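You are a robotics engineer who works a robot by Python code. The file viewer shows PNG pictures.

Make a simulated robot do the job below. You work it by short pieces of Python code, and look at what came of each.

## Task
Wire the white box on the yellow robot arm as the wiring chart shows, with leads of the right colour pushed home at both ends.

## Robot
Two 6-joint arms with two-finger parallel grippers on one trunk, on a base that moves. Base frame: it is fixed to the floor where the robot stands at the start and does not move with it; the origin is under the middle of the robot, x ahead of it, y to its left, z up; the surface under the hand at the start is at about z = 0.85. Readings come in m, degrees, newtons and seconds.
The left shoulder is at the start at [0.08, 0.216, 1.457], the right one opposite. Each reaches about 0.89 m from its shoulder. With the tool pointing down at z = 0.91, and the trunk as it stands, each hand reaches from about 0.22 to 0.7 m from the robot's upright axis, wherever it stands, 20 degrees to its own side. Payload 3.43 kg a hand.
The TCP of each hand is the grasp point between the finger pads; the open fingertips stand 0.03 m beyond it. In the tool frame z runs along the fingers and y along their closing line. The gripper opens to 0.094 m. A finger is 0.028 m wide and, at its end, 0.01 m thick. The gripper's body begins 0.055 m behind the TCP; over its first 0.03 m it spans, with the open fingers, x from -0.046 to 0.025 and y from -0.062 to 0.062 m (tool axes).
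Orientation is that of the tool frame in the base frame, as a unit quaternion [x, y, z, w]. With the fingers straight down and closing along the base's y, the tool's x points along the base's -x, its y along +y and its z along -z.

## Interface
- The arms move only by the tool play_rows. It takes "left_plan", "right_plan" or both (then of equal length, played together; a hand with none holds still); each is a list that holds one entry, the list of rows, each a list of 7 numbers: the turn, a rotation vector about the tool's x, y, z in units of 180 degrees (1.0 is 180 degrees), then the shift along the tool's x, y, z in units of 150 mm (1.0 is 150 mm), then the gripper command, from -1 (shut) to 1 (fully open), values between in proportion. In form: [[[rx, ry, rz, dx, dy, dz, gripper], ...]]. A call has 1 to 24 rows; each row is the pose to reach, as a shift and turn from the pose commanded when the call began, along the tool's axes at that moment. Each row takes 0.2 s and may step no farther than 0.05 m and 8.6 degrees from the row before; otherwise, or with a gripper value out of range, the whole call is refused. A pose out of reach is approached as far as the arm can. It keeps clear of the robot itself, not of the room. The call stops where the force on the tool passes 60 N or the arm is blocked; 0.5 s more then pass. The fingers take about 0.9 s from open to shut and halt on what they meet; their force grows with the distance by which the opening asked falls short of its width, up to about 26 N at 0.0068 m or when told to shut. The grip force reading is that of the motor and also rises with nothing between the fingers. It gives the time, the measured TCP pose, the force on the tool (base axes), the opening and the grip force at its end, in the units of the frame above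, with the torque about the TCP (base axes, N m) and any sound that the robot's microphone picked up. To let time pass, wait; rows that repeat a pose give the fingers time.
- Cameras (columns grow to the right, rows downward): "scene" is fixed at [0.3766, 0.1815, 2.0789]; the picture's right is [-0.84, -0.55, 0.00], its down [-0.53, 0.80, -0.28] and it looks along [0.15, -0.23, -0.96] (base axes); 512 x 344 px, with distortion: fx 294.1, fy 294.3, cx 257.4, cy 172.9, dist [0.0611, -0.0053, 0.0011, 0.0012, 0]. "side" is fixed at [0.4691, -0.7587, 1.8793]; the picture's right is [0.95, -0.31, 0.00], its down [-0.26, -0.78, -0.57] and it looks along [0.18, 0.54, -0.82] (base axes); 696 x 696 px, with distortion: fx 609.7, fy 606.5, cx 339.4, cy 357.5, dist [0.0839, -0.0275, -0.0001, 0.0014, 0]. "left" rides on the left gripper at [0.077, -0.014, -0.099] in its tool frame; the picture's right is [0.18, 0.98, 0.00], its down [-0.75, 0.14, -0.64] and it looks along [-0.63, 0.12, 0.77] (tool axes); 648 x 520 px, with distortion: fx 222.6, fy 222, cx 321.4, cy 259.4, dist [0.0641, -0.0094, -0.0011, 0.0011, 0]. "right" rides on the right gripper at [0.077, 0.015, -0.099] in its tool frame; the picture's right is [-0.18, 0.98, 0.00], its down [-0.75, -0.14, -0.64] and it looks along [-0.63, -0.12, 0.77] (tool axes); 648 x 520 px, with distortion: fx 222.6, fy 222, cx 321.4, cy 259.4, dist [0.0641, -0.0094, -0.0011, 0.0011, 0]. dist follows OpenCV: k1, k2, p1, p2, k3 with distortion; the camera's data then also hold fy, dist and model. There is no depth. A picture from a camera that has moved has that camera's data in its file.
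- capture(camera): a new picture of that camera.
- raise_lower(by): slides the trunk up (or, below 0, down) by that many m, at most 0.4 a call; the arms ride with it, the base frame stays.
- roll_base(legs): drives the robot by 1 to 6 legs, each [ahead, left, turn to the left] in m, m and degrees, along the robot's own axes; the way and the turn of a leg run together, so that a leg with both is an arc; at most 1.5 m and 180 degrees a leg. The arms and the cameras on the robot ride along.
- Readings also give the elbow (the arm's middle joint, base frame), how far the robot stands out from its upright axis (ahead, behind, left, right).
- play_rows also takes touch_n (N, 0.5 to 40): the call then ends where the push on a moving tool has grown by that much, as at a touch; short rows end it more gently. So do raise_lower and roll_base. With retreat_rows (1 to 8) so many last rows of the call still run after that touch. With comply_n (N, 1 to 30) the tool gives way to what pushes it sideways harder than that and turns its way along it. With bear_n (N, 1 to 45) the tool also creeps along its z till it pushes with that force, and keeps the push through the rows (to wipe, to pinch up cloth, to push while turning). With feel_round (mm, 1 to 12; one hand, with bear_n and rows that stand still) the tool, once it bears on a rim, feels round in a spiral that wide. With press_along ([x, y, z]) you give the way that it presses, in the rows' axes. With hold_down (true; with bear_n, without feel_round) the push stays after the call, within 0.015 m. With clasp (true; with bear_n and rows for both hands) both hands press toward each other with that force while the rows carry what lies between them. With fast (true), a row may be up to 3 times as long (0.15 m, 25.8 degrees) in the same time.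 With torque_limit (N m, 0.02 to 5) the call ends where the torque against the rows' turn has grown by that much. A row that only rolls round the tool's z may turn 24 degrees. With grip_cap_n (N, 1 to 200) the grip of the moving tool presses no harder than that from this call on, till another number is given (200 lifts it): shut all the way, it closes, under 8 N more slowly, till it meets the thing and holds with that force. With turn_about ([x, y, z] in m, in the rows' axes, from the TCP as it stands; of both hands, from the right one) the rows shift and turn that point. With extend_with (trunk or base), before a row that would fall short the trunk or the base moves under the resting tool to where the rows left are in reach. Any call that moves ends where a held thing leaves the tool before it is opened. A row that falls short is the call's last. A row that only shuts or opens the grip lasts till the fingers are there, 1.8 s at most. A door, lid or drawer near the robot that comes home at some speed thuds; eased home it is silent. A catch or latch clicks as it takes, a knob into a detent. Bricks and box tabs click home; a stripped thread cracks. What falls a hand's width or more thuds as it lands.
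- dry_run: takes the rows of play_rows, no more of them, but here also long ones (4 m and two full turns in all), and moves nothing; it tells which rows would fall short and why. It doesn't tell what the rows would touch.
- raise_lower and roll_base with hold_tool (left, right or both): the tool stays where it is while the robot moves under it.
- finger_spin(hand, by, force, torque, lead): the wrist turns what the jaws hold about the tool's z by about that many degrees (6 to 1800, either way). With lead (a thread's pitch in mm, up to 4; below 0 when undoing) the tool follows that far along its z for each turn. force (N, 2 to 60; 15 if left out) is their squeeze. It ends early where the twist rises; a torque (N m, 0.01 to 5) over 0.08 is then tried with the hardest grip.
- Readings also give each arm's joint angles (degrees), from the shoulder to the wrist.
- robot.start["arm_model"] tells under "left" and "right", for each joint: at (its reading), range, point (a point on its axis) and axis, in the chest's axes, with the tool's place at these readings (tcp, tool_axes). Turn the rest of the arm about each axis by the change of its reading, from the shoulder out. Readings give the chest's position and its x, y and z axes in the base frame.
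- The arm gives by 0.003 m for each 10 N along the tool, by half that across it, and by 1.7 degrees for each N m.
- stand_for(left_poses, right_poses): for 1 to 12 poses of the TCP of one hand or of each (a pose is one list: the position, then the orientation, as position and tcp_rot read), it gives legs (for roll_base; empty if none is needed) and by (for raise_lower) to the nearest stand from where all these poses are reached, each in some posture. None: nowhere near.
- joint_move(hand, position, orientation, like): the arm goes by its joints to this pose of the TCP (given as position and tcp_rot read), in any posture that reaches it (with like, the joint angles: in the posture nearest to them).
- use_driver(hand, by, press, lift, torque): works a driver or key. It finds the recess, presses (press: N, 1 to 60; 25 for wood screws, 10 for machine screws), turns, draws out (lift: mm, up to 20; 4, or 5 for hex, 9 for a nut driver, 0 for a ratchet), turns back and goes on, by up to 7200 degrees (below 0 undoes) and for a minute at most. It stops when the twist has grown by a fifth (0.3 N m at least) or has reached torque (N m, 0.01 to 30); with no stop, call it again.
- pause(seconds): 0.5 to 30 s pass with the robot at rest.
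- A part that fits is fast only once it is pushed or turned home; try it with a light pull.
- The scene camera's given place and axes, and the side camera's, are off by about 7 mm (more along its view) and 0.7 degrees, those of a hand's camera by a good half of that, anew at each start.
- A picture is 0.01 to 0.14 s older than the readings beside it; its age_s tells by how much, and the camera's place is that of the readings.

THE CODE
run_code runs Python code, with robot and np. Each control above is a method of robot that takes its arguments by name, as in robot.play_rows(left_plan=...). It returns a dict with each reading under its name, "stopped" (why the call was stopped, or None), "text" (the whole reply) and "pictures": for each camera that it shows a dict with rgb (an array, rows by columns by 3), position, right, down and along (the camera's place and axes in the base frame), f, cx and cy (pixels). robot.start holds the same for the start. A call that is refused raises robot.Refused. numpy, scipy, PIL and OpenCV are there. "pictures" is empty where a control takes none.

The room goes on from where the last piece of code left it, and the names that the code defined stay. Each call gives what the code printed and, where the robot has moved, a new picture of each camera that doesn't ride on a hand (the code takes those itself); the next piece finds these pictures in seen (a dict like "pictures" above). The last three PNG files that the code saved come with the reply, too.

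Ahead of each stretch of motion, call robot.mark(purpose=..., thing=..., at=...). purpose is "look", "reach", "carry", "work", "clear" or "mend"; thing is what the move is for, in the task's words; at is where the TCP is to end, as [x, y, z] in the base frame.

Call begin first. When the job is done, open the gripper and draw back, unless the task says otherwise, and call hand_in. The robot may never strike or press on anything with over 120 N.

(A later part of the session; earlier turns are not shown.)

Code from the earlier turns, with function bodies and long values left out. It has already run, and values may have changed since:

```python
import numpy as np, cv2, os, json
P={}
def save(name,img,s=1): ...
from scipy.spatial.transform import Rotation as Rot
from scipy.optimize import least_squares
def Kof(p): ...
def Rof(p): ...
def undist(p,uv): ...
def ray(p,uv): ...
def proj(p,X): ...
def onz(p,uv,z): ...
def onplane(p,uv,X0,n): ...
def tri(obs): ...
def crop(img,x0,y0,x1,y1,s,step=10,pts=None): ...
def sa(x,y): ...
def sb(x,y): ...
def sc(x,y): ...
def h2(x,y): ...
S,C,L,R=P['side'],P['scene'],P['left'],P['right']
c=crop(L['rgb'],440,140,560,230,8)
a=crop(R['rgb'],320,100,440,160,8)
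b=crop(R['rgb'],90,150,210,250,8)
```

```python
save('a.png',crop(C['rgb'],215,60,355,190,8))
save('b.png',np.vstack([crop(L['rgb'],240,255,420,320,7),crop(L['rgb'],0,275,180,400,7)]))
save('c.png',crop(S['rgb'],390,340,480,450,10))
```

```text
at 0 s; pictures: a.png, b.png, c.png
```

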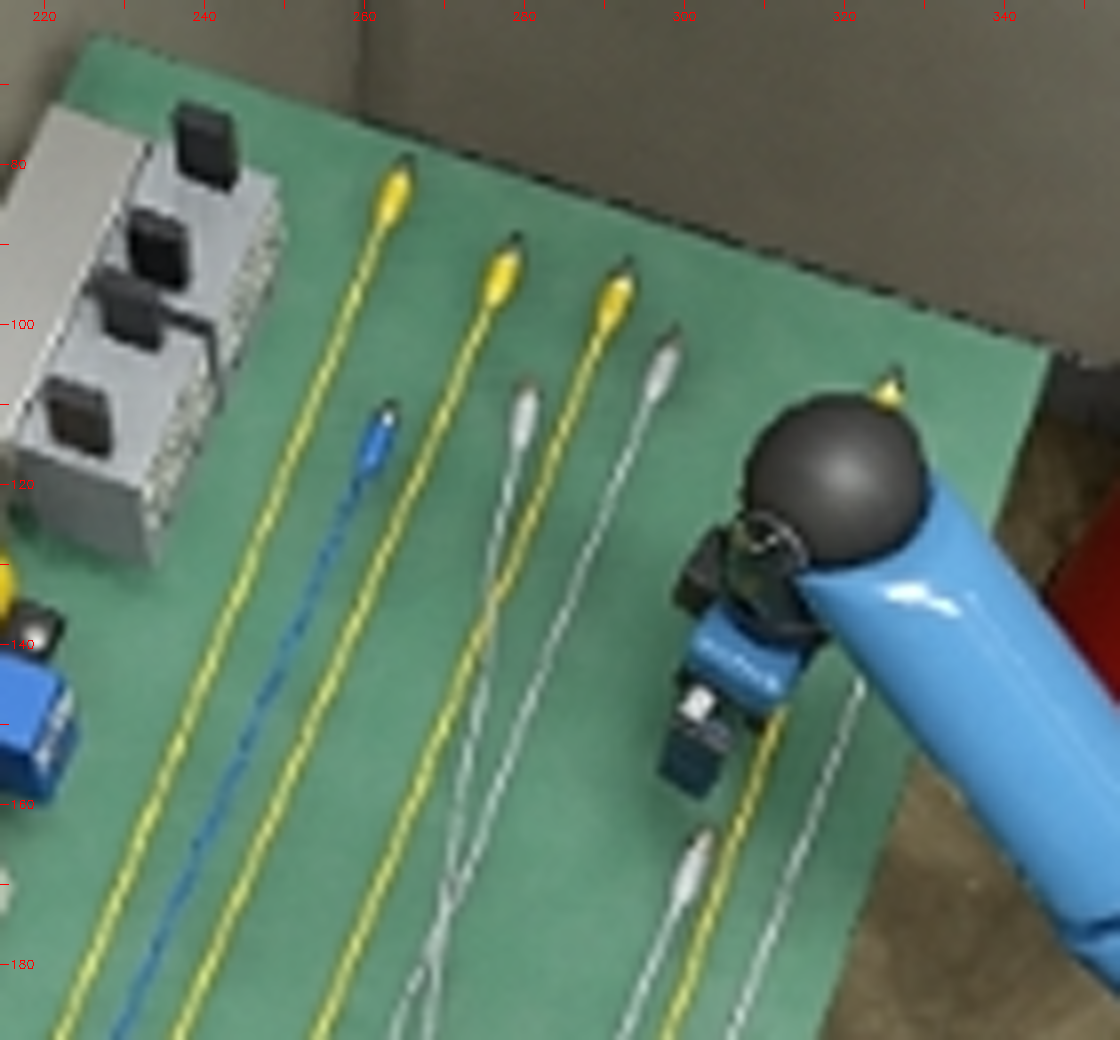

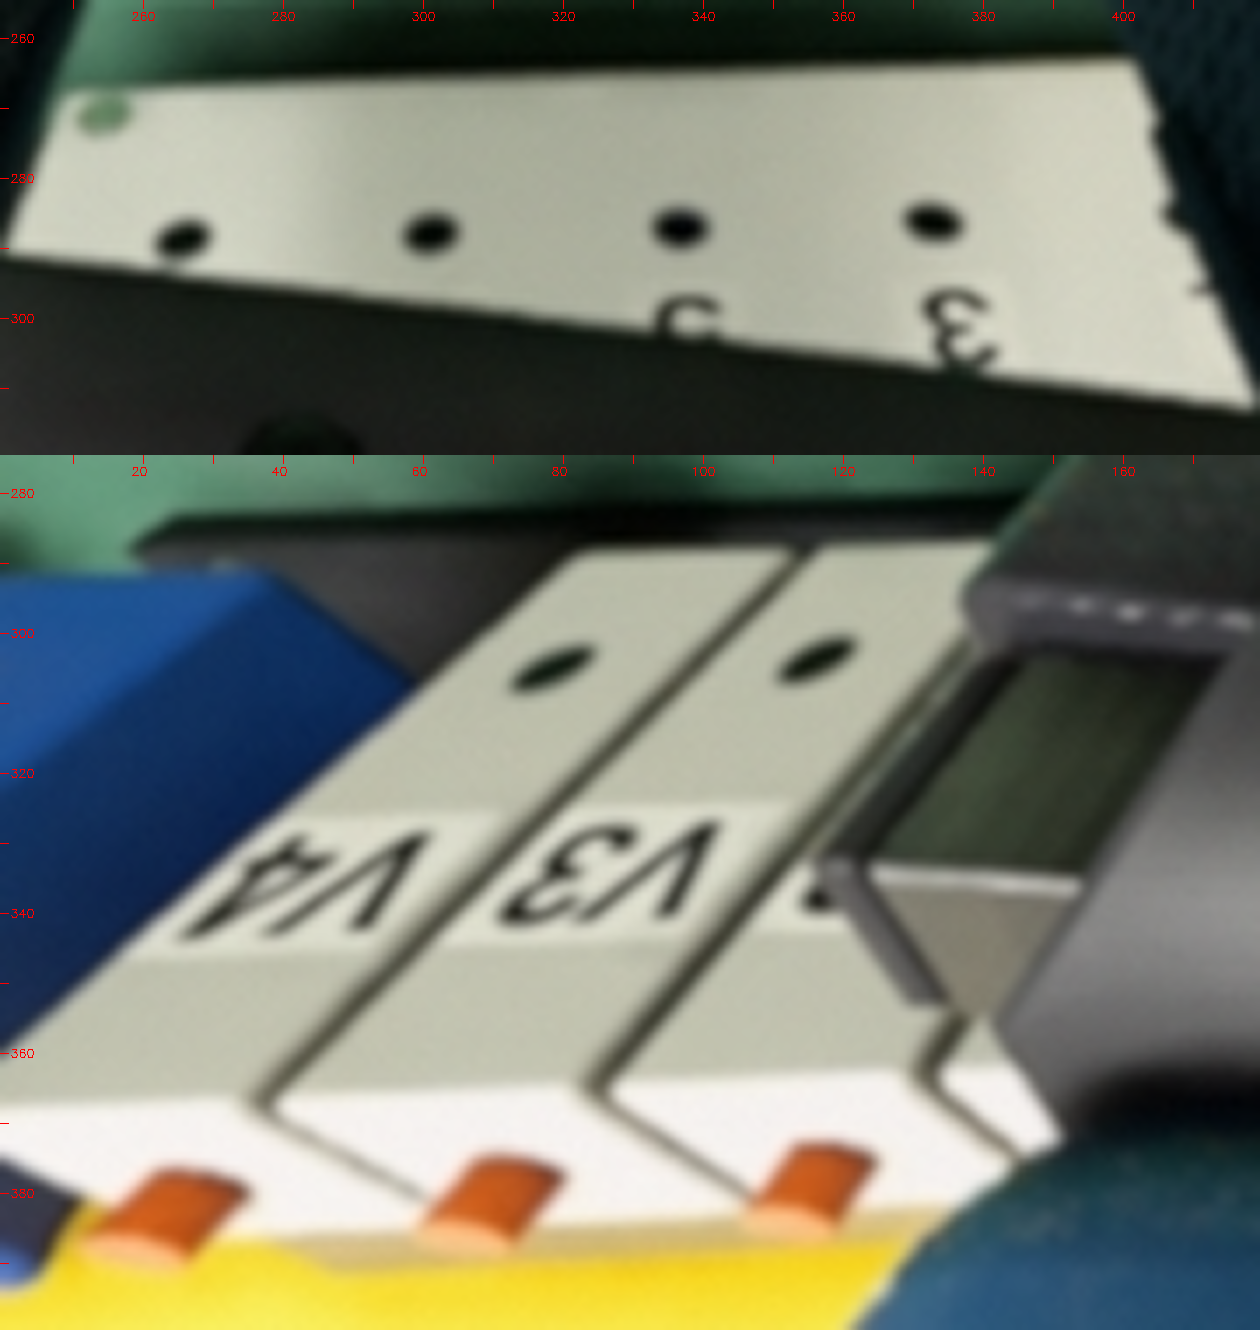

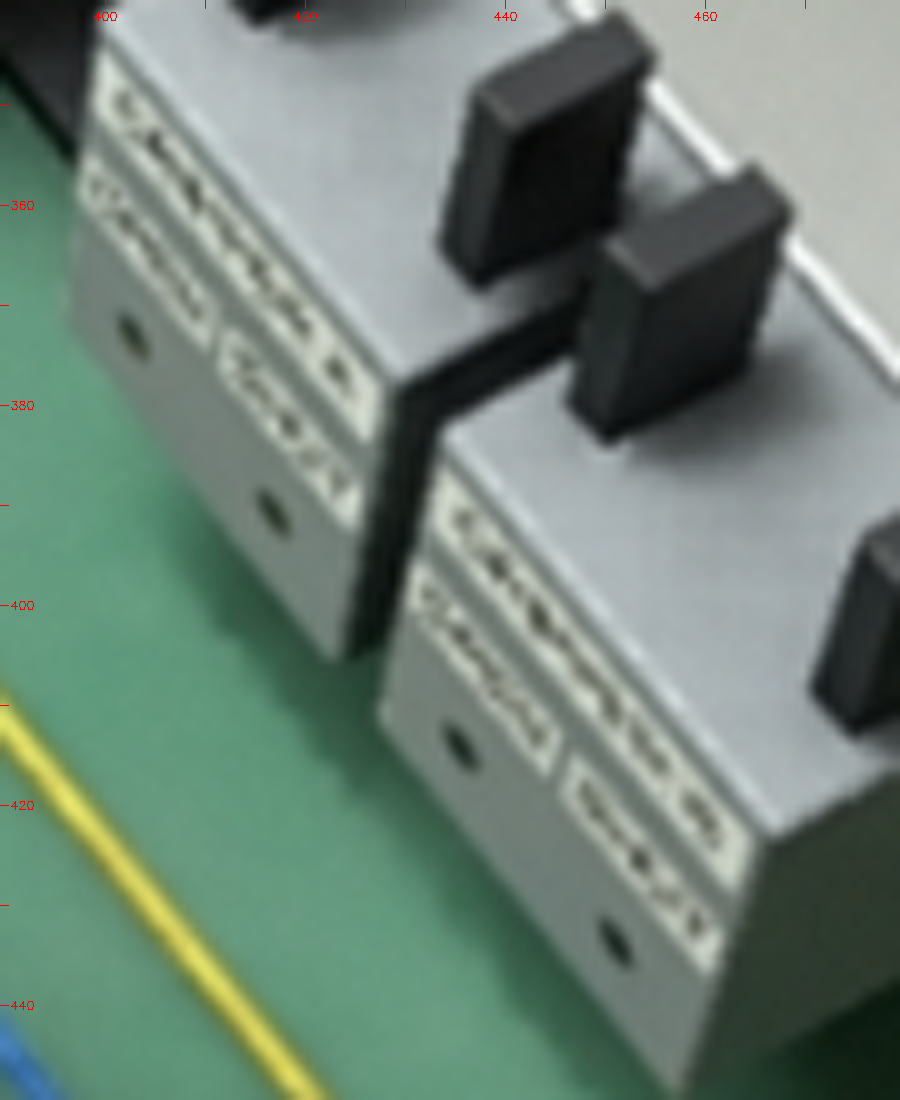

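```python
def tool_pts(pos,quat,pts): return np.array(pos)+Rot.from_quat(quat).apply(pts)
st=robot.start
pts=[[0,0,0],[0.014,-0.047,0.03],[-0.014,-0.047,0.03],[0.077,-0.014,-0.099],[-0.046,-0.062,-0.055],[0.025,-0.062,-0.055]]
a=crop(S['rgb'],150,90,270,250,6,pts=proj(S,tool_pts(st['left_position'],st['left_tcp_rot'],pts)))
pts[3]=[0.077,0.015,-0.099]
b=crop(S['rgb'],170,330,290,490,6,pts=proj(S,tool_pts(st['right_position'],st['right_tcp_rot'],pts)))
save('a.png',np.hstack([a,b]))
save('b.png',np.vstack([crop(R['rgb'],420,170,540,230,10),crop(R['rgb'],250,245,370,315,10)]))
save('c.png',np.hstack([crop(S['rgb'],240,360,320,450,8),crop(S['rgb'],300,420,380,510,8)]))
```

```text
at 0 s; pictures: a.png, b.png, c.png
```

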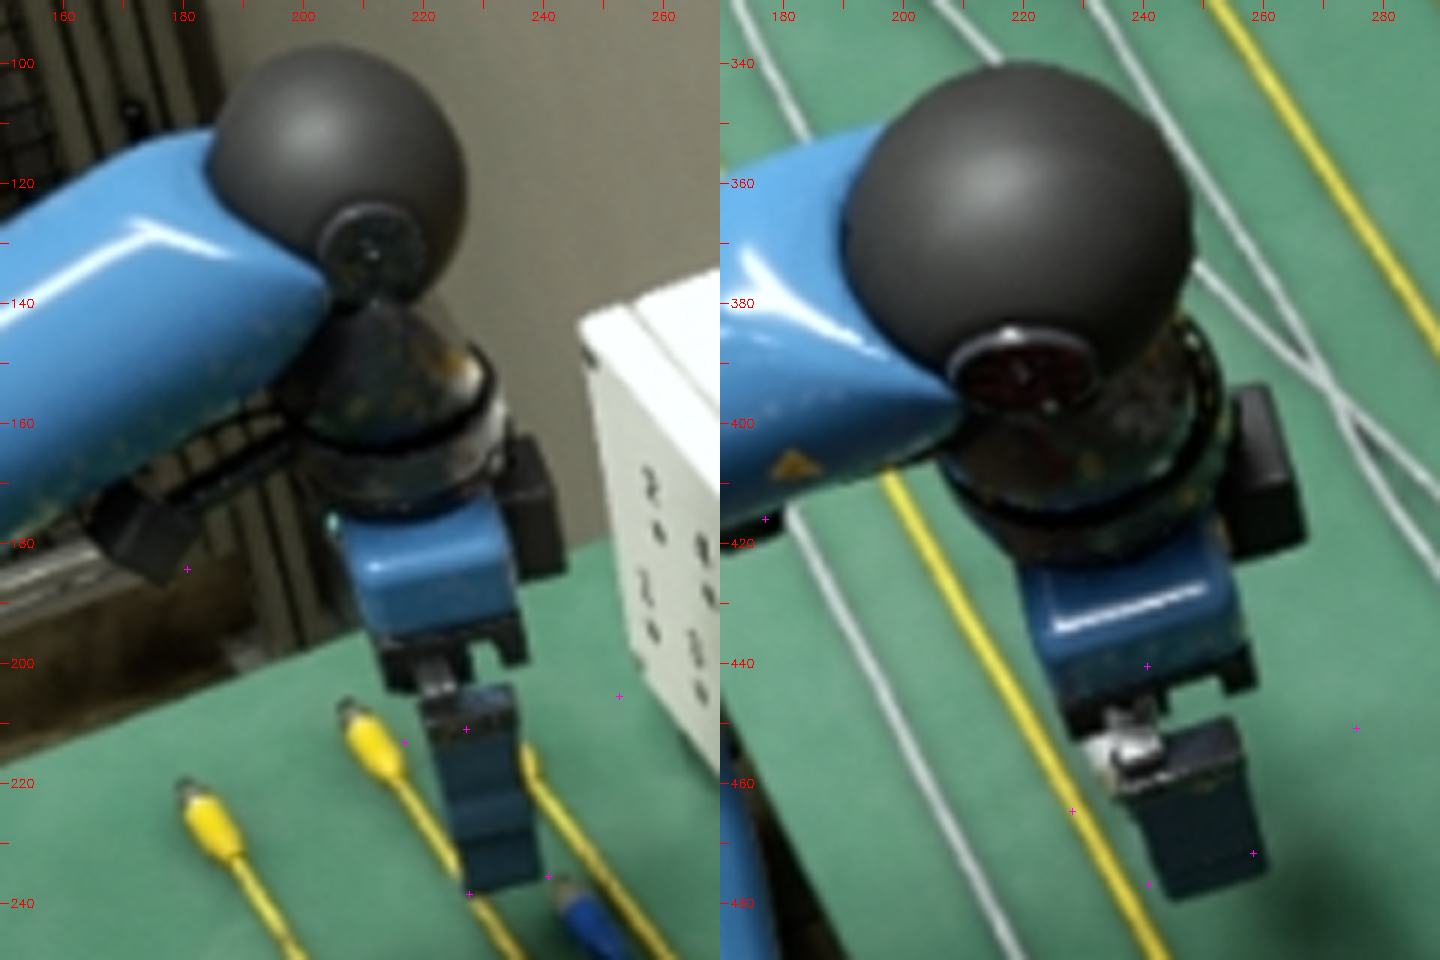

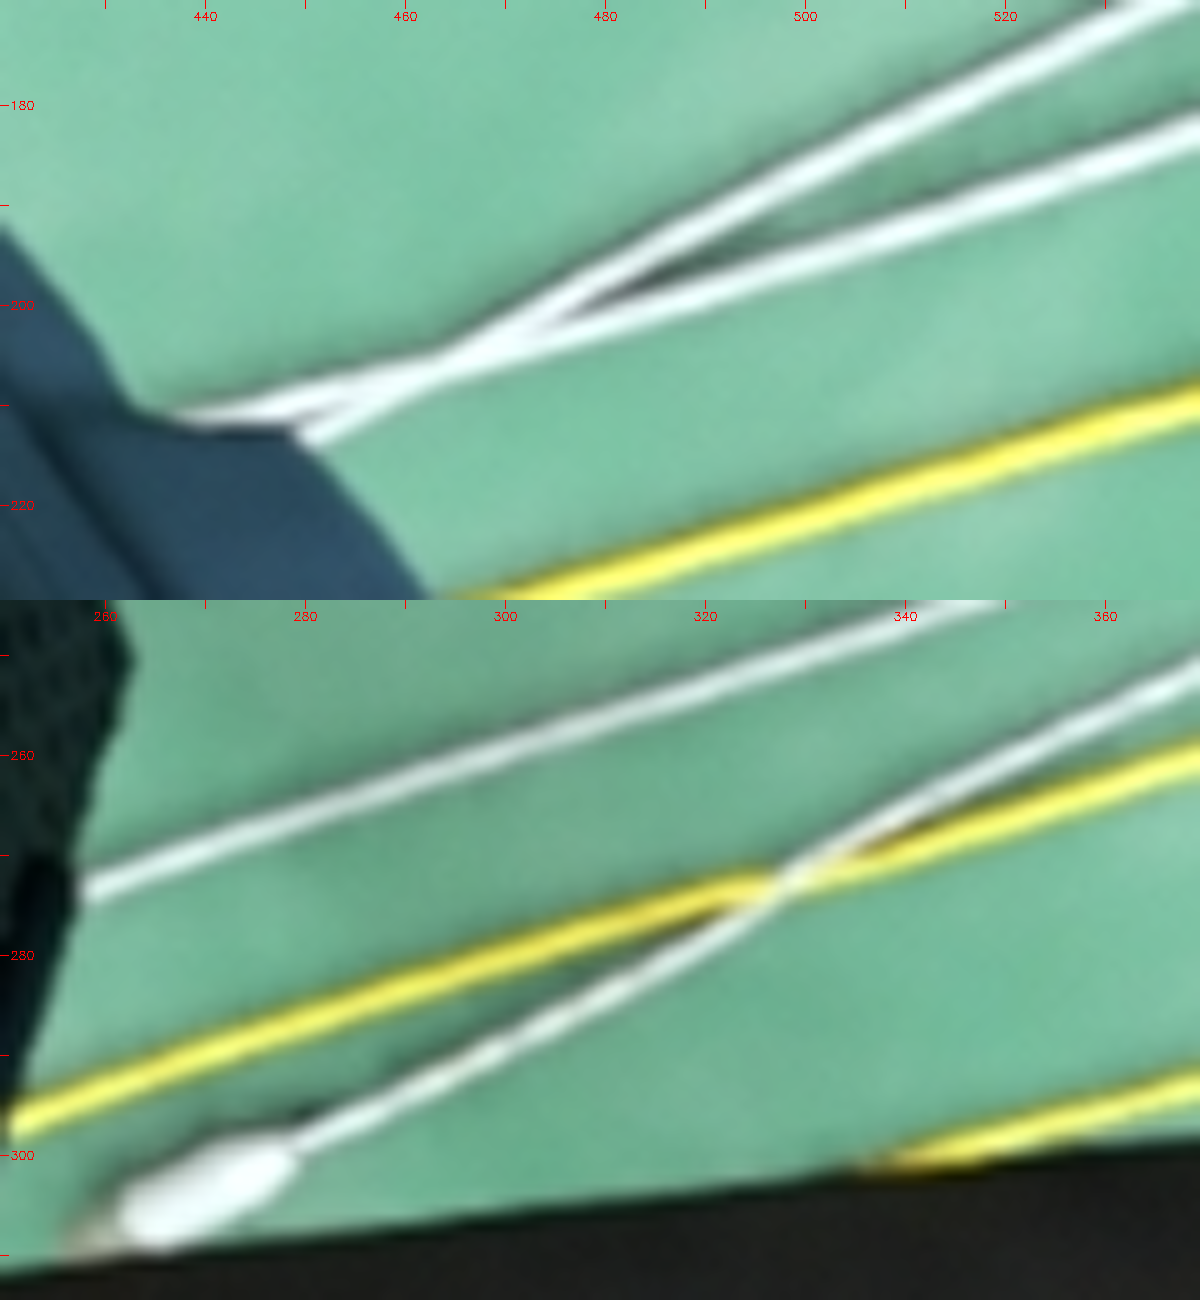

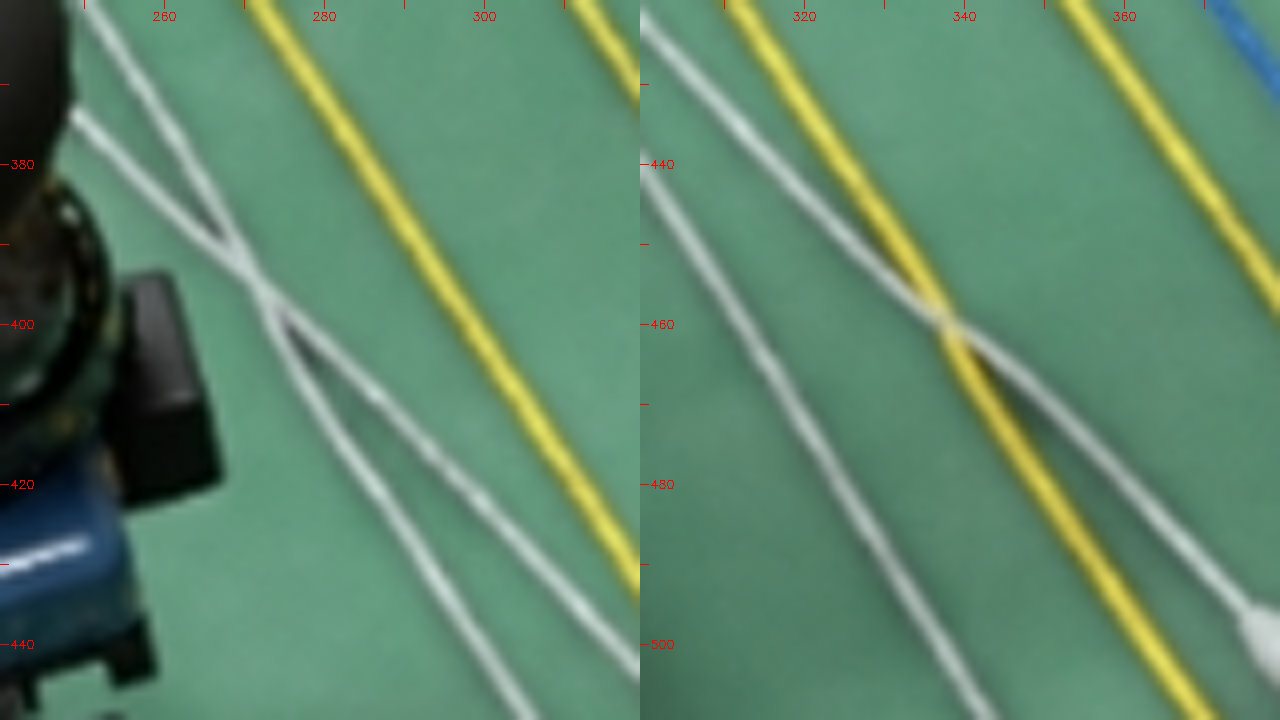

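```python
import copy
def cc(x0,y0,s): return lambda x,y:(x0+(x+.5)/s-.5,y0+(y+.5)/s-.5)
def blob(p,uv,r=4,dark=True):
    g=p['rgb'].astype(float).mean(2); u,v=uv
    for it in range(4):
        iu,iv=int(round(u)),int(round(v)); R_=int(r+2)
        w=g[iv-R_:iv+R_+1,iu-R_:iu+R_+1]; yy,xx=np.mgrid[iv-R_:iv+R_+1,iu-R_:iu+R_+1]
        d=np.hypot(xx-u,yy-v); bg=np.median(w[(d>r)&(d<=r+1.5)]); lo=w[d<=r].min()
        m=np.clip(bg-w-0.25*(bg-lo),0,0.55*(bg-lo))*(d<=r)
        u,v=(m*xx).sum()/m.sum(),(m*yy).sum()/m.sum()
    return (float(u),float(v))
PICS={}  # name -> (camera, picture)
for k,c in [('S0','side'),('C0','scene'),('L0','left'),('R0','right')]: PICS[k]=(c,P[c])
OBS=[]
def ob(name,pic,uv,s=0.7): OBS.append((name,pic,tuple(uv),s))
f=cc(245,160,8)
for n,xy in {'P2':(120,150),'P4':(185,235),'P6':(255,322),'P8':(327,413),'P1':(111,283),'P3':(175,364),'P5':(241,449),'P7':(310,536),'P9':(380,625),'V1':(519,768),'V2':(591,858),'V3':(666,951),'V4':(744,1049),'AIR':(927,1277)}.items():
    ob(n,'S0',blob(S,f(*xy),3),0.35)
f=cc(390,340,10)
for n,xy in {'AO':(134,337),'AS':(273,515),'BO':(461,748),'BS':(617,944)}.items(): ob(n,'S0',blob(S,f(*xy),3.5),0.35)
f=cc(240,255,7)
for n,xy in {'P9':(183,240),'P7':(431,233),'P5':(681,228),'P3':(934,223)}.items(): ob(n,'L0',blob(L,f(*xy),5),0.3)
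f=cc(0,275,7)
for n,xy in {'V4':(553,668-455),'V3':(818,661-455)}.items(): ob(n,'L0',blob(L,f(*xy),7),0.3)
ob('V4','R0',blob(R,h2(1181,699),7),0.3); ob('V3','R0',blob(R,h2(1266,688),7),0.3)
tips={'Y1R':{'S0':(492,537.5),'C0':(265.3,79.7)},'Y1L':{'C0':(186,279.3),'L0':(465.5,209.5)},
'BR':{'S0':(413,476),'C0':(263.3,110.3)},'BL':{'S0':(243.3,237),'L0':(374.5,203.3)},
'Y2R':{'S0':(443.3,547),'C0':(279,89.5)},'Y2L':{'S0':(207.3,207.3),'C0':(192.7,291.5),'L0':(513.5,167.7)},
'Y3R':{'S0':(413,574),'C0':(292.7,92.5)},'Y3L':{'S0':(180.5,220.3),'C0':(211,297),'L0':(553,69.5)},
'G1R':{'S0':(395.5,517),'C0':(280.5,107.5),'R0':(256.5,310.5)},'G1L':{'S0':(182,305.3),'C0':(258.3,245.5),'L0':(173,28.5)},
'G2R':{'S0':(381,569.5),'C0':(298.7,101)},'G2L':{'S0':(218,307.7),'C0':(248,229.5)},
'G3R':{'C0':(302.7,163.3),'R0':(344.5,145)},'G3L':{'S0':(128.2,242),'C0':(243,309.5)},
'Y4R':{'S0':(320,626),'C0':(326.5,105.7),'R0':(113,235)},'Y4L':{'S0':(103.7,246),'C0':(254.5,319.5)},
'G4R':{'S0':(272.5,596.5),'R0':(126.5,181)},'G4L':{'S0':(133.5,321.5),'C0':(281.3,258.2)}}
for n,d in tips.items():
    for k,uv in d.items(): ob('t'+n,k,uv,0.8)
ob('c1','S0',(290,689),1);ob('c1','C0',(345.8,103.7),1);ob('c1','R0',h2(28,375),1)
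ob('c2','S0',(593,486),1);ob('c2','C0',(226,63.3),1)
ob('c3','S0',(71,247),1);ob('c3','C0',sc(670,1197),1)
ob('bfr','S0',(295.5,203.5),1);ob('bfr','C0',sc(357,657),1)
ob('bfl','S0',sa(133,168),1);ob('bfl','C0',sc(255,903),1)
ob('gBr','S0',cc(390,340,10)(770,836),1);ob('gBr','C0',cc(215,60,8)(278,182),1)
ob('gAl','S0',sb(300,358),1);ob('gAl','C0',cc(215,60,8)(140,487),1)
ob('airr','S0',cc(245,160,8)(988,1187),1);ob('airr','C0',cc(215,60,8)(62,676),1)
CORR={c:np.zeros(6) for c in ['side','scene','left','right']}
def cp(cam,p,x=None):
    x=CORR[cam] if x is None else x
    Rm=Rof(p); q=dict(p); q['position']=np.array(p['position'])+Rm@x[:3]; R2=Rm@Rot.from_rotvec(x[3:]).as_matrix()
    q['right'],q['down'],q['along']=R2.T; return q
cams=['side','scene','left','right']
SOCK=['P1','P2','P3','P4','P5','P6','P7','P8','P9','V1','V2','V3','V4','AIR','AO','AS','BO','BS']
def frame(a): return np.array([[np.cos(a),np.sin(a),0],[-np.sin(a),np.cos(a),0],[0,0,1.]])
# structured sockets in the table frame (u into the faces, v to the left)
SP0=dict(yaw=np.radians(12.5),uP=0.698,vP=0.21,dP=0.041,zP=0.923,zT=0.985,uV=0.70,vV=-0.07,dV=0.038,zV=0.94,uA=0.70,vA=-0.24,zA=0.95,uG=0.70,vG=-0.40,dG=0.05,DG=0.11,zG=0.94,zt=0.859)
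def socks(s):
    o={}
    for i in range(9): o['P%d'%(i+1)]=[s['uP'],s['vP']-i*s['dP']/2,s['zP'] if i%2==0 else s['zT']]
    for i in range(4): o['V%d'%(i+1)]=[s['uV'],s['vV']-i*s['dV'],s['zV']]
    o['AIR']=[s['uA'],s['vA'],s['zA']]
    for n,d in [('AO',0),('AS',s['dG']),('BO',s['DG']),('BS',s['DG']+s['dG'])]: o[n]=[s['uG'],s['vG']-d,s['zG']]
    F=frame(s['yaw']); return {k:np.array(v)@F for k,v in o.items()}
EXTRA=[]
def BA(verbose=True):
    global SP,PT,SK
    names=sorted({o[0] for o in OBS if o[0] not in SOCK}); keys=list(SP0)
    X0=[]
    for n in names:
        oo=[(cp(*PICS[o[1]]),o[2]) for o in OBS if o[0]==n]; X0.append(tri(oo)[0])
    x0=np.r_[np.concatenate([CORR[c] for c in cams]),[SP0[k] for k in keys],np.ravel(X0)]
    def un(x):
        return {c:x[6*i:6*i+6] for i,c in enumerate(cams)},dict(zip(keys,x[24:24+len(keys)])),dict(zip(names,x[24+len(keys):].reshape(-1,3)))
    def res(x):
        co,s,pt=un(x); pt={**pt,**socks(s)}; r=[]
        for k,(c,p) in PICS.items():
            oo=[o for o in OBS if o[1]==k]
            if oo: r.append(((proj(cp(c,p,co[c]),[pt[o[0]] for o in oo])-np.array([o[2] for o in oo]))/np.array([o[3] for o in oo])[:,None]).ravel())
        for c in cams:
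            k=1 if c in('side','scene') else .55
            r.append(co[c]/(k*np.array([.005,.005,.008,.008,.008,.008])))
        r.append([(pt[n][2]-s['zt'])/0.0007 for n in names if n[0]=='t'])
        r.append([(pt[n][2]-s['zt']+0.009)/0.001 for n in names if n in('c1','c2','c3')])
        F=frame(s['yaw']); r.append([((F@pt[n])[0]-s[k])/0.001 for n,k in [('bfr','uP'),('bfl','uP'),('gBr','uG'),('gAl','uG'),('airr','uA')]])
        for e in EXTRA: r.append(e(co,s,pt))
        return np.concatenate(r)
    o=least_squares(res,x0,x_scale=0.001,loss='soft_l1',f_scale=2)
    co,SP,PT=un(o.x); CORR.update(co); SK=socks(SP); SP0.update(SP)
    sd=np.sqrt(np.diag(np.linalg.inv(o.jac.T@o.jac)))
    if verbose:
        print('cost',o.cost,len(o.fun))
        for i,c in enumerate(cams): print(c,co[c][:3]*1000,np.degrees(co[c][3:]),'sd',(sd[6*i:6*i+3]*1000).round(1))
        print({k:(round(float(v),4),round(float(e*1000),1)) for (k,v),e in zip(SP.items(),sd[24:])}, np.degrees(SP['yaw']))
        al={**PT,**SK}
        for n,k,uv,s in OBS:
            e=proj(cp(*PICS[k]),al[n])[0]-uv
            if np.linalg.norm(e)>2.2*s: print(' big',n,k,e.round(2))
BA()
F=frame(SP['yaw'])
for n,X in {**PT,**SK}.items(): print(n,X,F@X)
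```

```text
cost 163.95830922115155 218
side [-1.7174  0.1294  4.9413] [-0.1245 -0.1082  0.5314] sd [3.9 3.9 6. ]
scene [  0.0485   0.5389 -12.0134] [ 0.1016 -0.3274 -0.5984] sd [4.4 4.3 5.9]
left [-1.8297  0.4459  3.5054] [-0.0603 -0.5654  0.1063] sd [2.6 2.2 3.4]
right [ 0.5183 -0.6091 -1.7733] [ 0.1934  0.1086 -0.6834] sd [2.3 2.1 3. ]
{'yaw': (0.2218, 4.6), 'uP': (0.6959, 3.2), 'vP': (0.2023, 4.2), 'dP': (0.04, 0.3), 'zP': (0.9255, 3.2), 'zT': (0.9857, 3.1), 'uV': (0.6956, 3.2), 'vV': (-0.0358, 3.7), 'dV': (0.0381, 0.3), 'zV': (0.9402, 3.2), 'uA': (0.6956, 4.2), 'vA': (-0.2352, 5.6), 'zA': (0.9415, 7.3), 'uG': (0.6942, 3.9), 'vG': (-0.3823, 4.5), 'dG': (0.0441, 0.7), 'DG': (0.0998, 1.0), 'zG': (0.9427, 5.7), 'zt': (0.8596, 3.7)} 12.708171552734472
 big tG1L S0 [34.97  0.38]
 big tG1L C0 [-11.05 -14.91]
 big bfr C0 [2.55 0.77]
airr [ 0.7358 -0.1008  1.0018] [ 0.6956 -0.2602  1.0018]
bfl [0.6289 0.3749 1.0468] [0.6959 0.2274 1.0468]
bfr [0.6773 0.161  1.0476] [0.6961 0.0081 1.0476]
c1 [ 0.4267 -0.6257  0.8505] [ 0.2786 -0.7043  0.8505]
c2 [ 1.0154 -0.4916  0.8507] [ 0.8824 -0.7029  0.8507]
c3 [0.1963 0.3977 0.8507] [0.279  0.3447 0.8507]
gAl [ 0.7569 -0.2006  1.0186] [ 0.6942 -0.3621  1.0186]
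gBr [ 0.7979 -0.3825  1.0171] [ 0.6942 -0.5486  1.0171]
tBL [0.5765 0.3018 0.8594] [0.6288 0.1676 0.8594]
tBR [ 0.7234 -0.3804  0.8596] [ 0.622  -0.5302  0.8596]
tG1L [0.4753 0.1148 0.8599] [0.489  0.0075 0.8599]
tG1R [ 0.6672 -0.4403  0.8599] [ 0.554  -0.5763  0.8599]
tG2L [0.476  0.1091 0.8596] [0.4884 0.0017 0.8596]
tG2R [ 0.6125 -0.5129  0.8596] [ 0.4846 -0.6351  0.8596]
tG3L [0.3233 0.3648 0.8596] [0.3956 0.2848 0.8596]
tG3R [ 0.4373 -0.264   0.8596] [ 0.3686 -0.3538  0.8596]
tG4L [0.3018 0.1281 0.8596] [0.3226 0.0586 0.8596]
tG4R [ 0.4356 -0.4962  0.8593] [ 0.3158 -0.5798  0.8593]
tY1L [0.5665 0.4051 0.8597] [0.6418 0.2706 0.8597]
tY1R [ 0.8053 -0.5217  0.8596] [ 0.6708 -0.686   0.8596]
tY2L [0.5179 0.4233 0.8597] [0.5983 0.299  0.8597]
tY2R [ 0.7224 -0.5114  0.8596] [ 0.5922 -0.6578  0.8596]
tY3L [0.449  0.3986 0.8597] [0.5257 0.29   0.8597]
tY3R [ 0.6588 -0.5355  0.8596] [ 0.5249 -0.6673  0.8596]
tY4L [0.269  0.3688 0.8596] [0.3436 0.3006 0.8596]
tY4R [ 0.4938 -0.5613  0.8594] [ 0.3582 -0.6562  0.8594]
P1 [0.6343 0.3504 0.9255] [0.6959 0.2023 0.9255]
P2 [0.6387 0.3309 0.9857] [0.6959 0.1823 0.9857]
P3 [0.6431 0.3114 0.9255] [0.6959 0.1622 0.9255]
P4 [0.6475 0.2918 0.9857] [0.6959 0.1422 0.9857]
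P5 [0.6519 0.2723 0.9255] [0.6959 0.1222 0.9255]
P6 [0.6564 0.2528 0.9857] [0.6959 0.1022 0.9857]
P7 [0.6608 0.2332 0.9255] [0.6959 0.0821 0.9255]
P8 [0.6652 0.2137 0.9857] [0.6959 0.0621 0.9857]
P9 [0.6696 0.1942 0.9255] [0.6959 0.0421 0.9255]
V1 [0.6865 0.1181 0.9402] [ 0.6956 -0.0358  0.9402]
V2 [0.6948 0.0809 0.9402] [ 0.6956 -0.0739  0.9402]
V3 [0.7032 0.0438 0.9402] [ 0.6956 -0.112   0.9402]
V4 [0.7116 0.0067 0.9402] [ 0.6956 -0.15    0.9402]
AIR [ 0.7303 -0.0764  0.9415] [ 0.6956 -0.2352  0.9415]
AO [ 0.7613 -0.2202  0.9427] [ 0.6942 -0.3823  0.9427]
AS [ 0.771  -0.2632  0.9427] [ 0.6942 -0.4263  0.9427]
BO [ 0.7832 -0.3175  0.9427] [ 0.6942 -0.482   0.9427]
BS [ 0.7929 -0.3605  0.9427] [ 0.6942 -0.5261  0.9427]
at 0 s; pictures: none, as the robot has not moved
```

```python
OBS[:]=[(('tG2L',)+o[1:] if (o[0]=='tG1L' and o[1]=='L0') else o) for o in OBS]
EXTRA.append(lambda co,s,pt:[(s['uV']-s['uP'])/.001,(s['uA']-s['uP'])/.001,(s['uG']-s['uP'])/.001])
BA()
F=frame(SP['yaw'])
for n,X in PT.items():
    if n[0]=='t': print(n,X,F@X)
# plug model: signed distance in the picture to the outline of a body of revolution
SH=dict(rp=.0042,lp=.012,rc=.0088,lc=.022,rb=.009,lb=.046,rt=.005,lt=.058)
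def rings(tip,ax,s0,r0,s1,r1,n=40):
    ax=ax/np.linalg.norm(ax); e1=np.cross(ax,[0,0,1.]); e1/=np.linalg.norm(e1); e2=np.cross(ax,e1)
    a=np.linspace(0,2*np.pi,n,endpoint=False); c=np.outer(np.cos(a),e1)+np.outer(np.sin(a),e2)
    return np.vstack([tip-ax*s0+c*r0,tip-ax*s1+c*r1])
def parts(tip,ax,sh):
    return [rings(tip,ax,0,sh['rp'],sh['lp'],sh['rp']),rings(tip,ax,sh['lp'],sh['rc'],sh['lc'],sh['rc']),
            np.vstack([rings(tip,ax,sh['lc'],sh['rb'],sh['lb'],sh['rb']),rings(tip,ax,sh['lt'],sh['rt'],sh['lt'],sh['rt'])])]
def overlay(p,tip,ax,s=8,m=14,sh=None,extra=None):
    sh=sh or SH; pp=[proj(p,q) for q in parts(tip,ax,sh)]; al=np.vstack(pp)
    H,W=p['rgb'].shape[:2]
    x0,y0=np.maximum(al.min(0)-m,0).astype(int); x1,y1=np.minimum(al.max(0)+m,[W,H]).astype(int)
    c=crop(p['rgb'],x0,y0,x1,y1,s,pts=extra)
    for q in pp:
        h=cv2.convexHull((((q-[x0,y0]+.5)*s-.5)*16).astype(np.int32)); cv2.polylines(c,[h],True,(255,0,0),1,cv2.LINE_AA,4)
    return c
def stack(ims,horizontal=False):
    if horizontal:
        H=max(i.shape[0] for i in ims); return np.hstack([np.pad(i,((0,H-i.shape[0]),(0,4),(0,0))) for i in ims])
    W=max(i.shape[1] for i in ims); return np.vstack([np.pad(i,((0,4),(0,W-i.shape[1]),(0,0))) for i in ims])
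def axis0(n):
    o=n[:-1]+('L' if n[-1]=='R' else 'R'); d=PT['t'+n]-PT['t'+o]; d[2]=0; return d/np.linalg.norm(d)
Lc=cp(*PICS['L0']);Rc=cp(*PICS['R0'])
save('a.png',stack([overlay(Lc,PT['t'+n],axis0(n)) for n in ['G2L','Y3L','Y2L','BL']]))
save('b.png',stack([overlay(Rc,PT['t'+n],axis0(n)) for n in ['G3R','G4R','Y4R']]))
```

```text
cost 19.957245450791326 221
side [-2.4253 -1.6643  1.5002] [-0.2367 -0.0416  0.5072] sd [3.9 3.9 5.9]
scene [ -0.2159   1.7385 -14.1937] [ 0.0803 -0.3476 -0.6305] sd [4.4 4.3 6.1]
left [-3.5702  0.799   3.9239] [-0.0307 -0.3424  0.0649] sd [2.9 2.2 3.4]
right [ 1.0024 -1.4549 -0.9415] [ 0.2321  0.1249 -0.4763] sd [2.3 2.2 3. ]
{'yaw': (0.2226, 4.0), 'uP': (0.6961, 3.2), 'vP': (0.2009, 4.2), 'dP': (0.04, 0.3), 'zP': (0.9256, 3.3), 'zT': (0.9859, 3.1), 'uV': (0.6962, 3.2), 'vV': (-0.0367, 3.5), 'dV': (0.038, 0.3), 'zV': (0.9398, 3.2), 'uA': (0.6962, 3.3), 'vA': (-0.236, 3.5), 'zA': (0.9407, 4.4), 'uG': (0.696, 3.3), 'vG': (-0.382, 3.4), 'dG': (0.0443, 0.7), 'DG': (0.1004, 0.9), 'zG': (0.939, 4.5), 'zt': (0.8558, 3.7)} 12.754311083680479
 big bfr C0 [2.7  0.55]
tBL [0.5781 0.3025 0.8558] [0.6307 0.1674 0.8558]
tBR [ 0.7249 -0.3805  0.8558] [ 0.623  -0.5311  0.8558]
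tG1L [0.4046 0.1417 0.8559] [0.4259 0.0488 0.8559]
tG1R [ 0.6684 -0.4408  0.8562] [ 0.5546 -0.5775  0.8562]
tG2L [0.4767 0.1117 0.8558] [0.4896 0.0036 0.8558]
tG2R [ 0.6133 -0.5137  0.8558] [ 0.4847 -0.6365  0.8558]
tG3L [0.3225 0.3679 0.8558] [0.3958 0.2876 0.8558]
tG3R [ 0.4379 -0.263   0.8558] [ 0.369  -0.3532  0.8558]
tG4L [0.3009 0.1303 0.8558] [0.3222 0.0607 0.8558]
tG4R [ 0.4354 -0.4969  0.8555] [ 0.3149 -0.5808  0.8555]
tY1L [0.5681 0.4075 0.8559] [0.644  0.272  0.8559]
tY1R [ 0.8074 -0.5226  0.8558] [ 0.6721 -0.6879  0.8558]
tY2L [0.5186 0.426  0.8559] [0.5999 0.301  0.8559]
tY2R [ 0.724  -0.5123  0.8558] [ 0.593  -0.6595  0.8558]
tY3L [0.4487 0.4007 0.8559] [0.5261 0.2917 0.8559]
tY3R [ 0.6599 -0.5364  0.8558] [ 0.5252 -0.6689  0.8558]
tY4L [0.268  0.3718 0.8558] [0.3435 0.3035 0.8558]
tY4R [ 0.4938 -0.5625  0.8557] [ 0.3574 -0.6576  0.8557]
at 0 s; pictures: a.png, b.png
```

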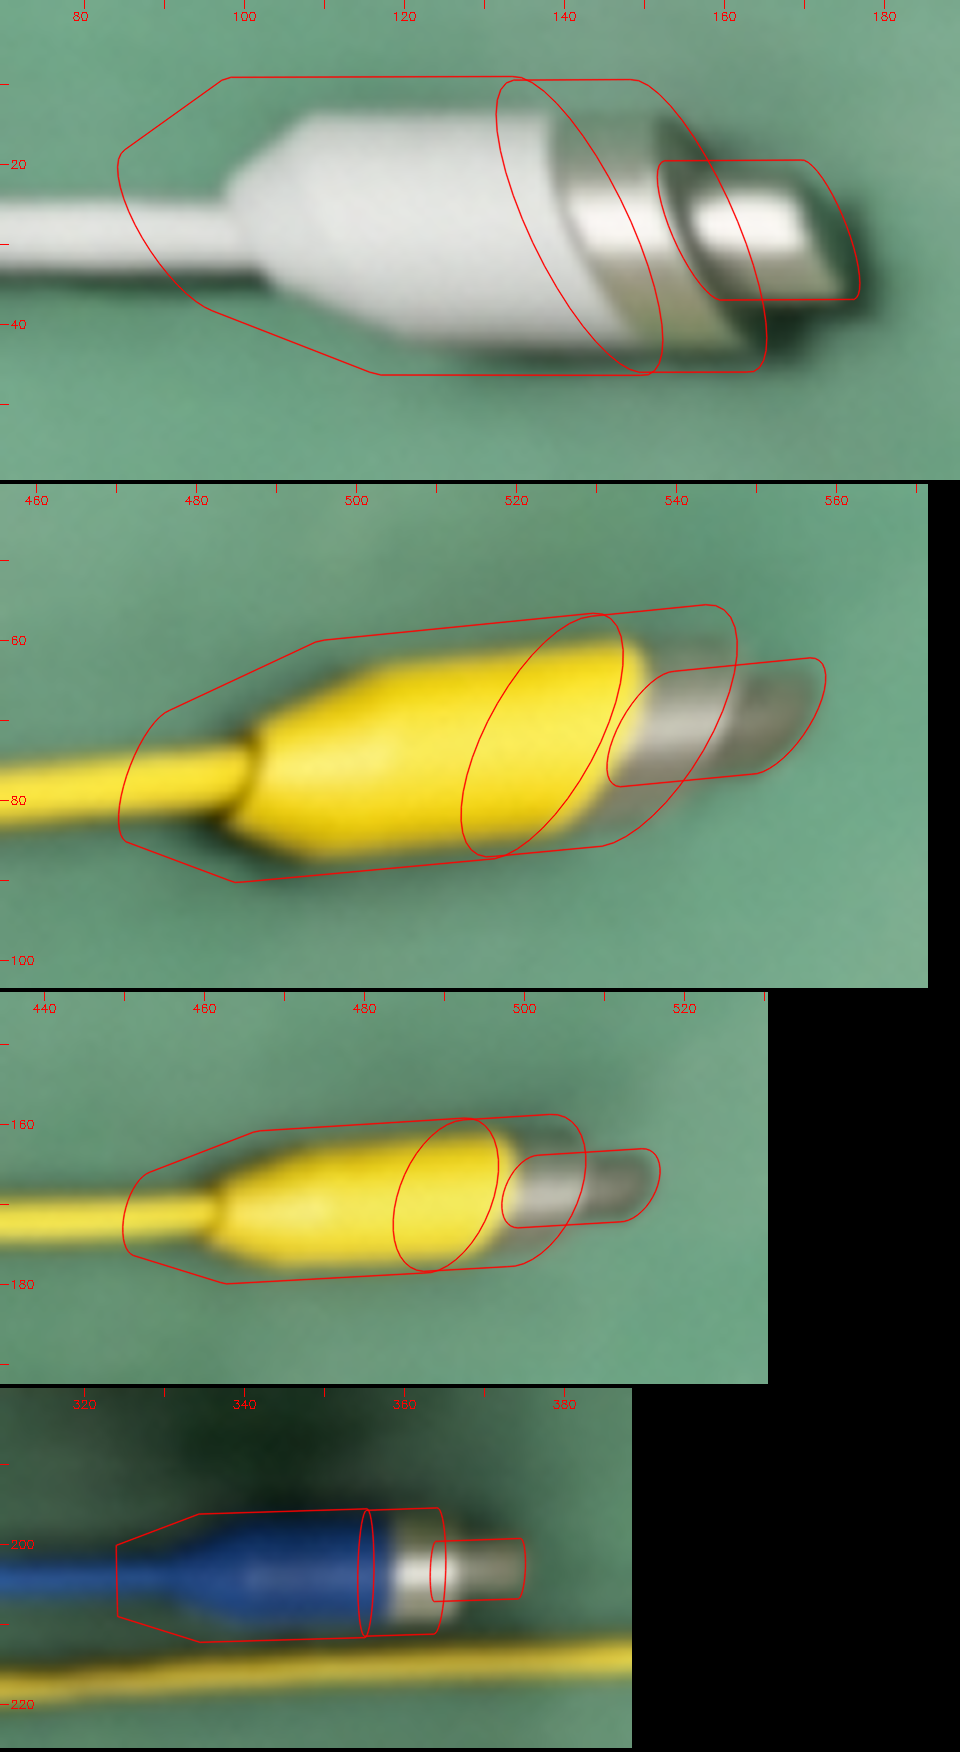

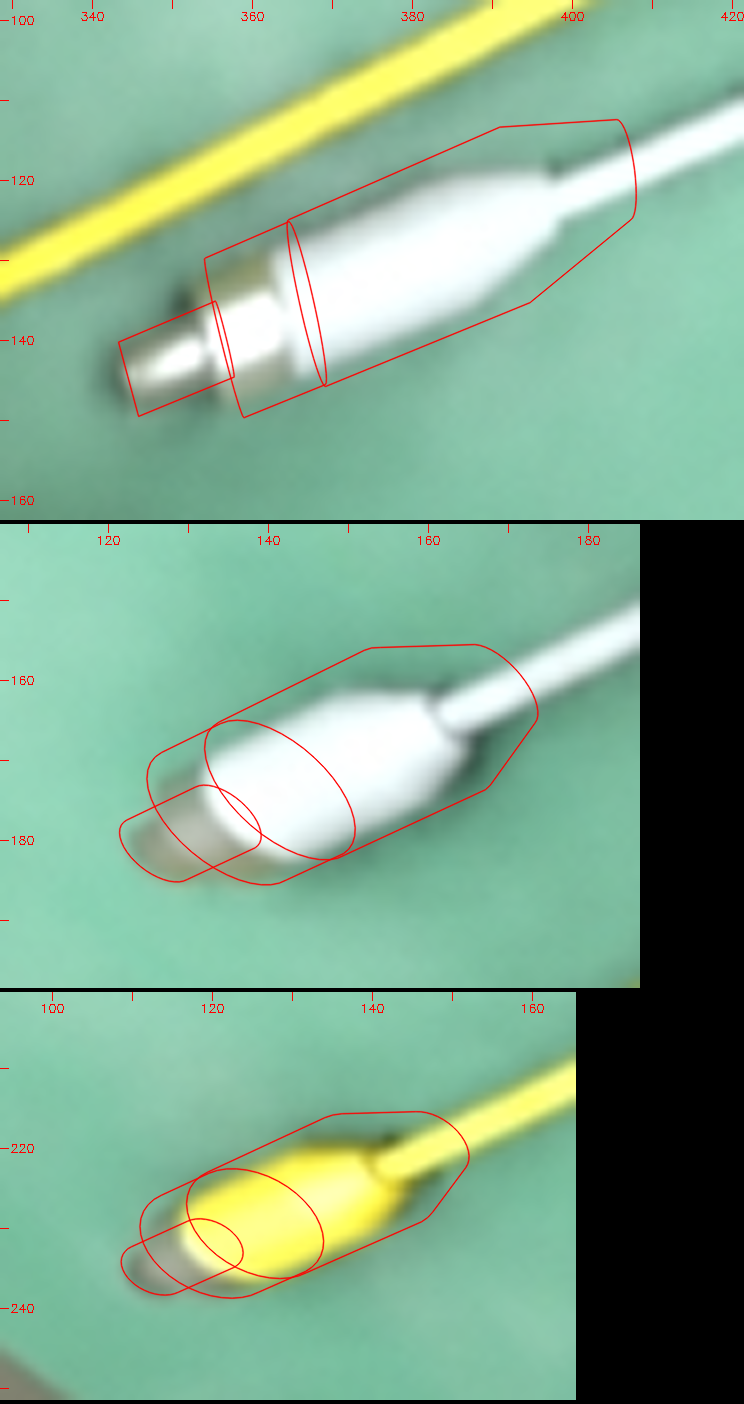

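```python
from scipy.optimize import minimize
from scipy.ndimage import map_coordinates, gaussian_filter
def feat(p,col):
    im=p['rgb'].astype(float); r,g,b=im[...,0],im[...,1],im[...,2]
    if col=='Y': return gaussian_filter((r-b)/150,0.5)
    if col=='B': return gaussian_filter((b-g)/80,0.5)
    return gaussian_filter((r+b-1.2*g)/100,0.5)
def outline(p,tip,ax,sh,n=90):
    q=proj(p,parts(tip,ax,sh)[2]); h=cv2.convexHull(q.astype(np.float32),returnPoints=False).ravel(); h=q[h]
    h=np.vstack([h,h[:1]]); d=np.r_[0,np.cumsum(np.linalg.norm(np.diff(h,axis=0),axis=1))]
    t=np.linspace(0,d[-1],n,endpoint=False); P_=np.c_[np.interp(t,d,h[:,0]),np.interp(t,d,h[:,1])]
    T=np.roll(P_,-1,0)-np.roll(P_,1,0); N=np.c_[T[:,1],-T[:,0]]; N/=np.linalg.norm(N,axis=1)[:,None]
    if ((P_-P_.mean(0))*N).sum()<0: N=-N
    return P_,N
def edge_score(p,fi,tip,ax,sh,w=0.9):
    P_,N=outline(p,tip,ax,sh); a=P_-w*N; b=P_+w*N
    return (map_coordinates(fi,a[:,::-1].T,order=1,mode='nearest')-map_coordinates(fi,b[:,::-1].T,order=1,mode='nearest')).mean()
def hax(yaw,pit=0): return np.array([np.cos(yaw)*np.cos(pit),np.sin(yaw)*np.cos(pit),np.sin(pit)])
def fit_table(p,col,tip,ax,sh=None,z=None,rng=0.006):
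    sh=sh or SH; fi=feat(p,col); tip=np.array(tip,float); 
    if z is not None: tip[2]=z
    y0=np.arctan2(ax[1],ax[0]); mid=tip-hax(y0)*.03
    def mk(x): a=hax(y0+x[2]*0.02); return mid+np.array([x[0],x[1],0])*.001+a*.03,a
    g=np.arange(-rng*1000,rng*1000+.1,1.5)
    x=max(([a,b,0] for a in g for b in g),key=lambda x:edge_score(p,fi,*mk(x),sh,2.5))
    for w in (2,0.9):
        o=minimize(lambda x:-edge_score(p,fi,*mk(x),sh,w),x,method='Nelder-Mead',options=dict(initial_simplex=np.vstack([x,x+np.eye(3)*.8]),xatol=.01,fatol=1e-5)); x=o.x
    return mk(x)+(-o.fun,)
SH=dict(rp=.0035,lp=.010,rc=.0071,lc=.018,rb=.0072,lb=.040,rt=.0036,lt=.050)
items=[(Lc,'Y3L'),(Lc,'Y2L'),(Lc,'Y1L'),(Lc,'G2L'),(Rc,'Y4R'),(Rc,'G3R'),(Rc,'G4R'),(Lc,'BL')]
ims=[]
for p,n in items:
    t,a,s=fit_table(p,n[0],PT['t'+n],axis0(n)); fi=feat(p,n[0]); y0=np.arctan2(a[1],a[0])
    def mk(x):
        sh=dict(SH); sh['rb']+=x[3]*.001; sh['lb']+=x[4]*.001; sh['lt']+=x[5]*.001; sh['rt']+=x[6]*.001
        return t+np.array([x[0],x[1],0])*.001,hax(y0+x[2]*.02),sh
    o=minimize(lambda x:-edge_score(p,fi,*mk(x)),np.zeros(7),method='Nelder-Mead',options=dict(initial_simplex=np.vstack([np.zeros(7),np.eye(7)*.5]),maxiter=1500))
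    print(n,(t-PT['t'+n])*1000,round(np.degrees(y0),1),round(np.degrees(np.arctan2(*axis0(n)[1::-1])),1),round(s,2),{k:round(v*1000,1) for k,v in mk(o.x)[2].items() if k in('rb','lb','lt','rt')})
    ims.append(overlay(p,t,a,m=8))
save('a.png',stack([stack(ims[:4]),stack(ims[4:])],True))
```

```text
Y3L [ 0.4055 -0.1026  0.    ] 102.9 102.7 0.54 {'rb': np.float64(7.0), 'lb': np.float64(39.0), 'rt': np.float64(1.8), 'lt': np.float64(53.1)}
Y2L [ 0.6205 -0.2718  0.    ] 102.1 102.3 0.54 {'rb': np.float64(7.0), 'lb': np.float64(39.1), 'rt': np.float64(1.8), 'lt': np.float64(52.4)}
Y1L [ 0.6974 -0.1464  0.    ] 103.9 104.4 0.53 {'rb': np.float64(7.0), 'lb': np.float64(39.8), 'rt': np.float64(1.7), 'lt': np.float64(53.8)}
G2L [-0.0149  0.4496  0.    ] 102.3 102.3 0.36 {'rb': np.float64(6.8), 'lb': np.float64(42.2), 'rt': np.float64(3.2), 'lt': np.float64(51.8)}
Y4R [ 1.0992 -1.0403  0.    ] -75.9 -76.4 0.56 {'rb': np.float64(7.5), 'lb': np.float64(37.4), 'rt': np.float64(2.5), 'lt': np.float64(51.1)}
G3R [ 0.459 -0.266  0.   ] -79.6 -79.6 0.42 {'rb': np.float64(6.6), 'lb': np.float64(37.5), 'rt': np.float64(0.9), 'lt': np.float64(54.8)}
G4R [ 1.1373 -0.7175  0.    ] -77.4 -77.9 0.6 {'rb': np.float64(6.9), 'lb': np.float64(38.4), 'rt': np.float64(1.2), 'lt': np.float64(54.5)}
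BL [ 0.4826 -0.8675  0.    ] 100.6 102.1 0.34 {'rb': np.float64(7.5), 'lb': np.float64(36.1), 'rt': np.float64(1.2), 'lt': np.float64(56.8)}
at 0 s; pictures: a.png
```

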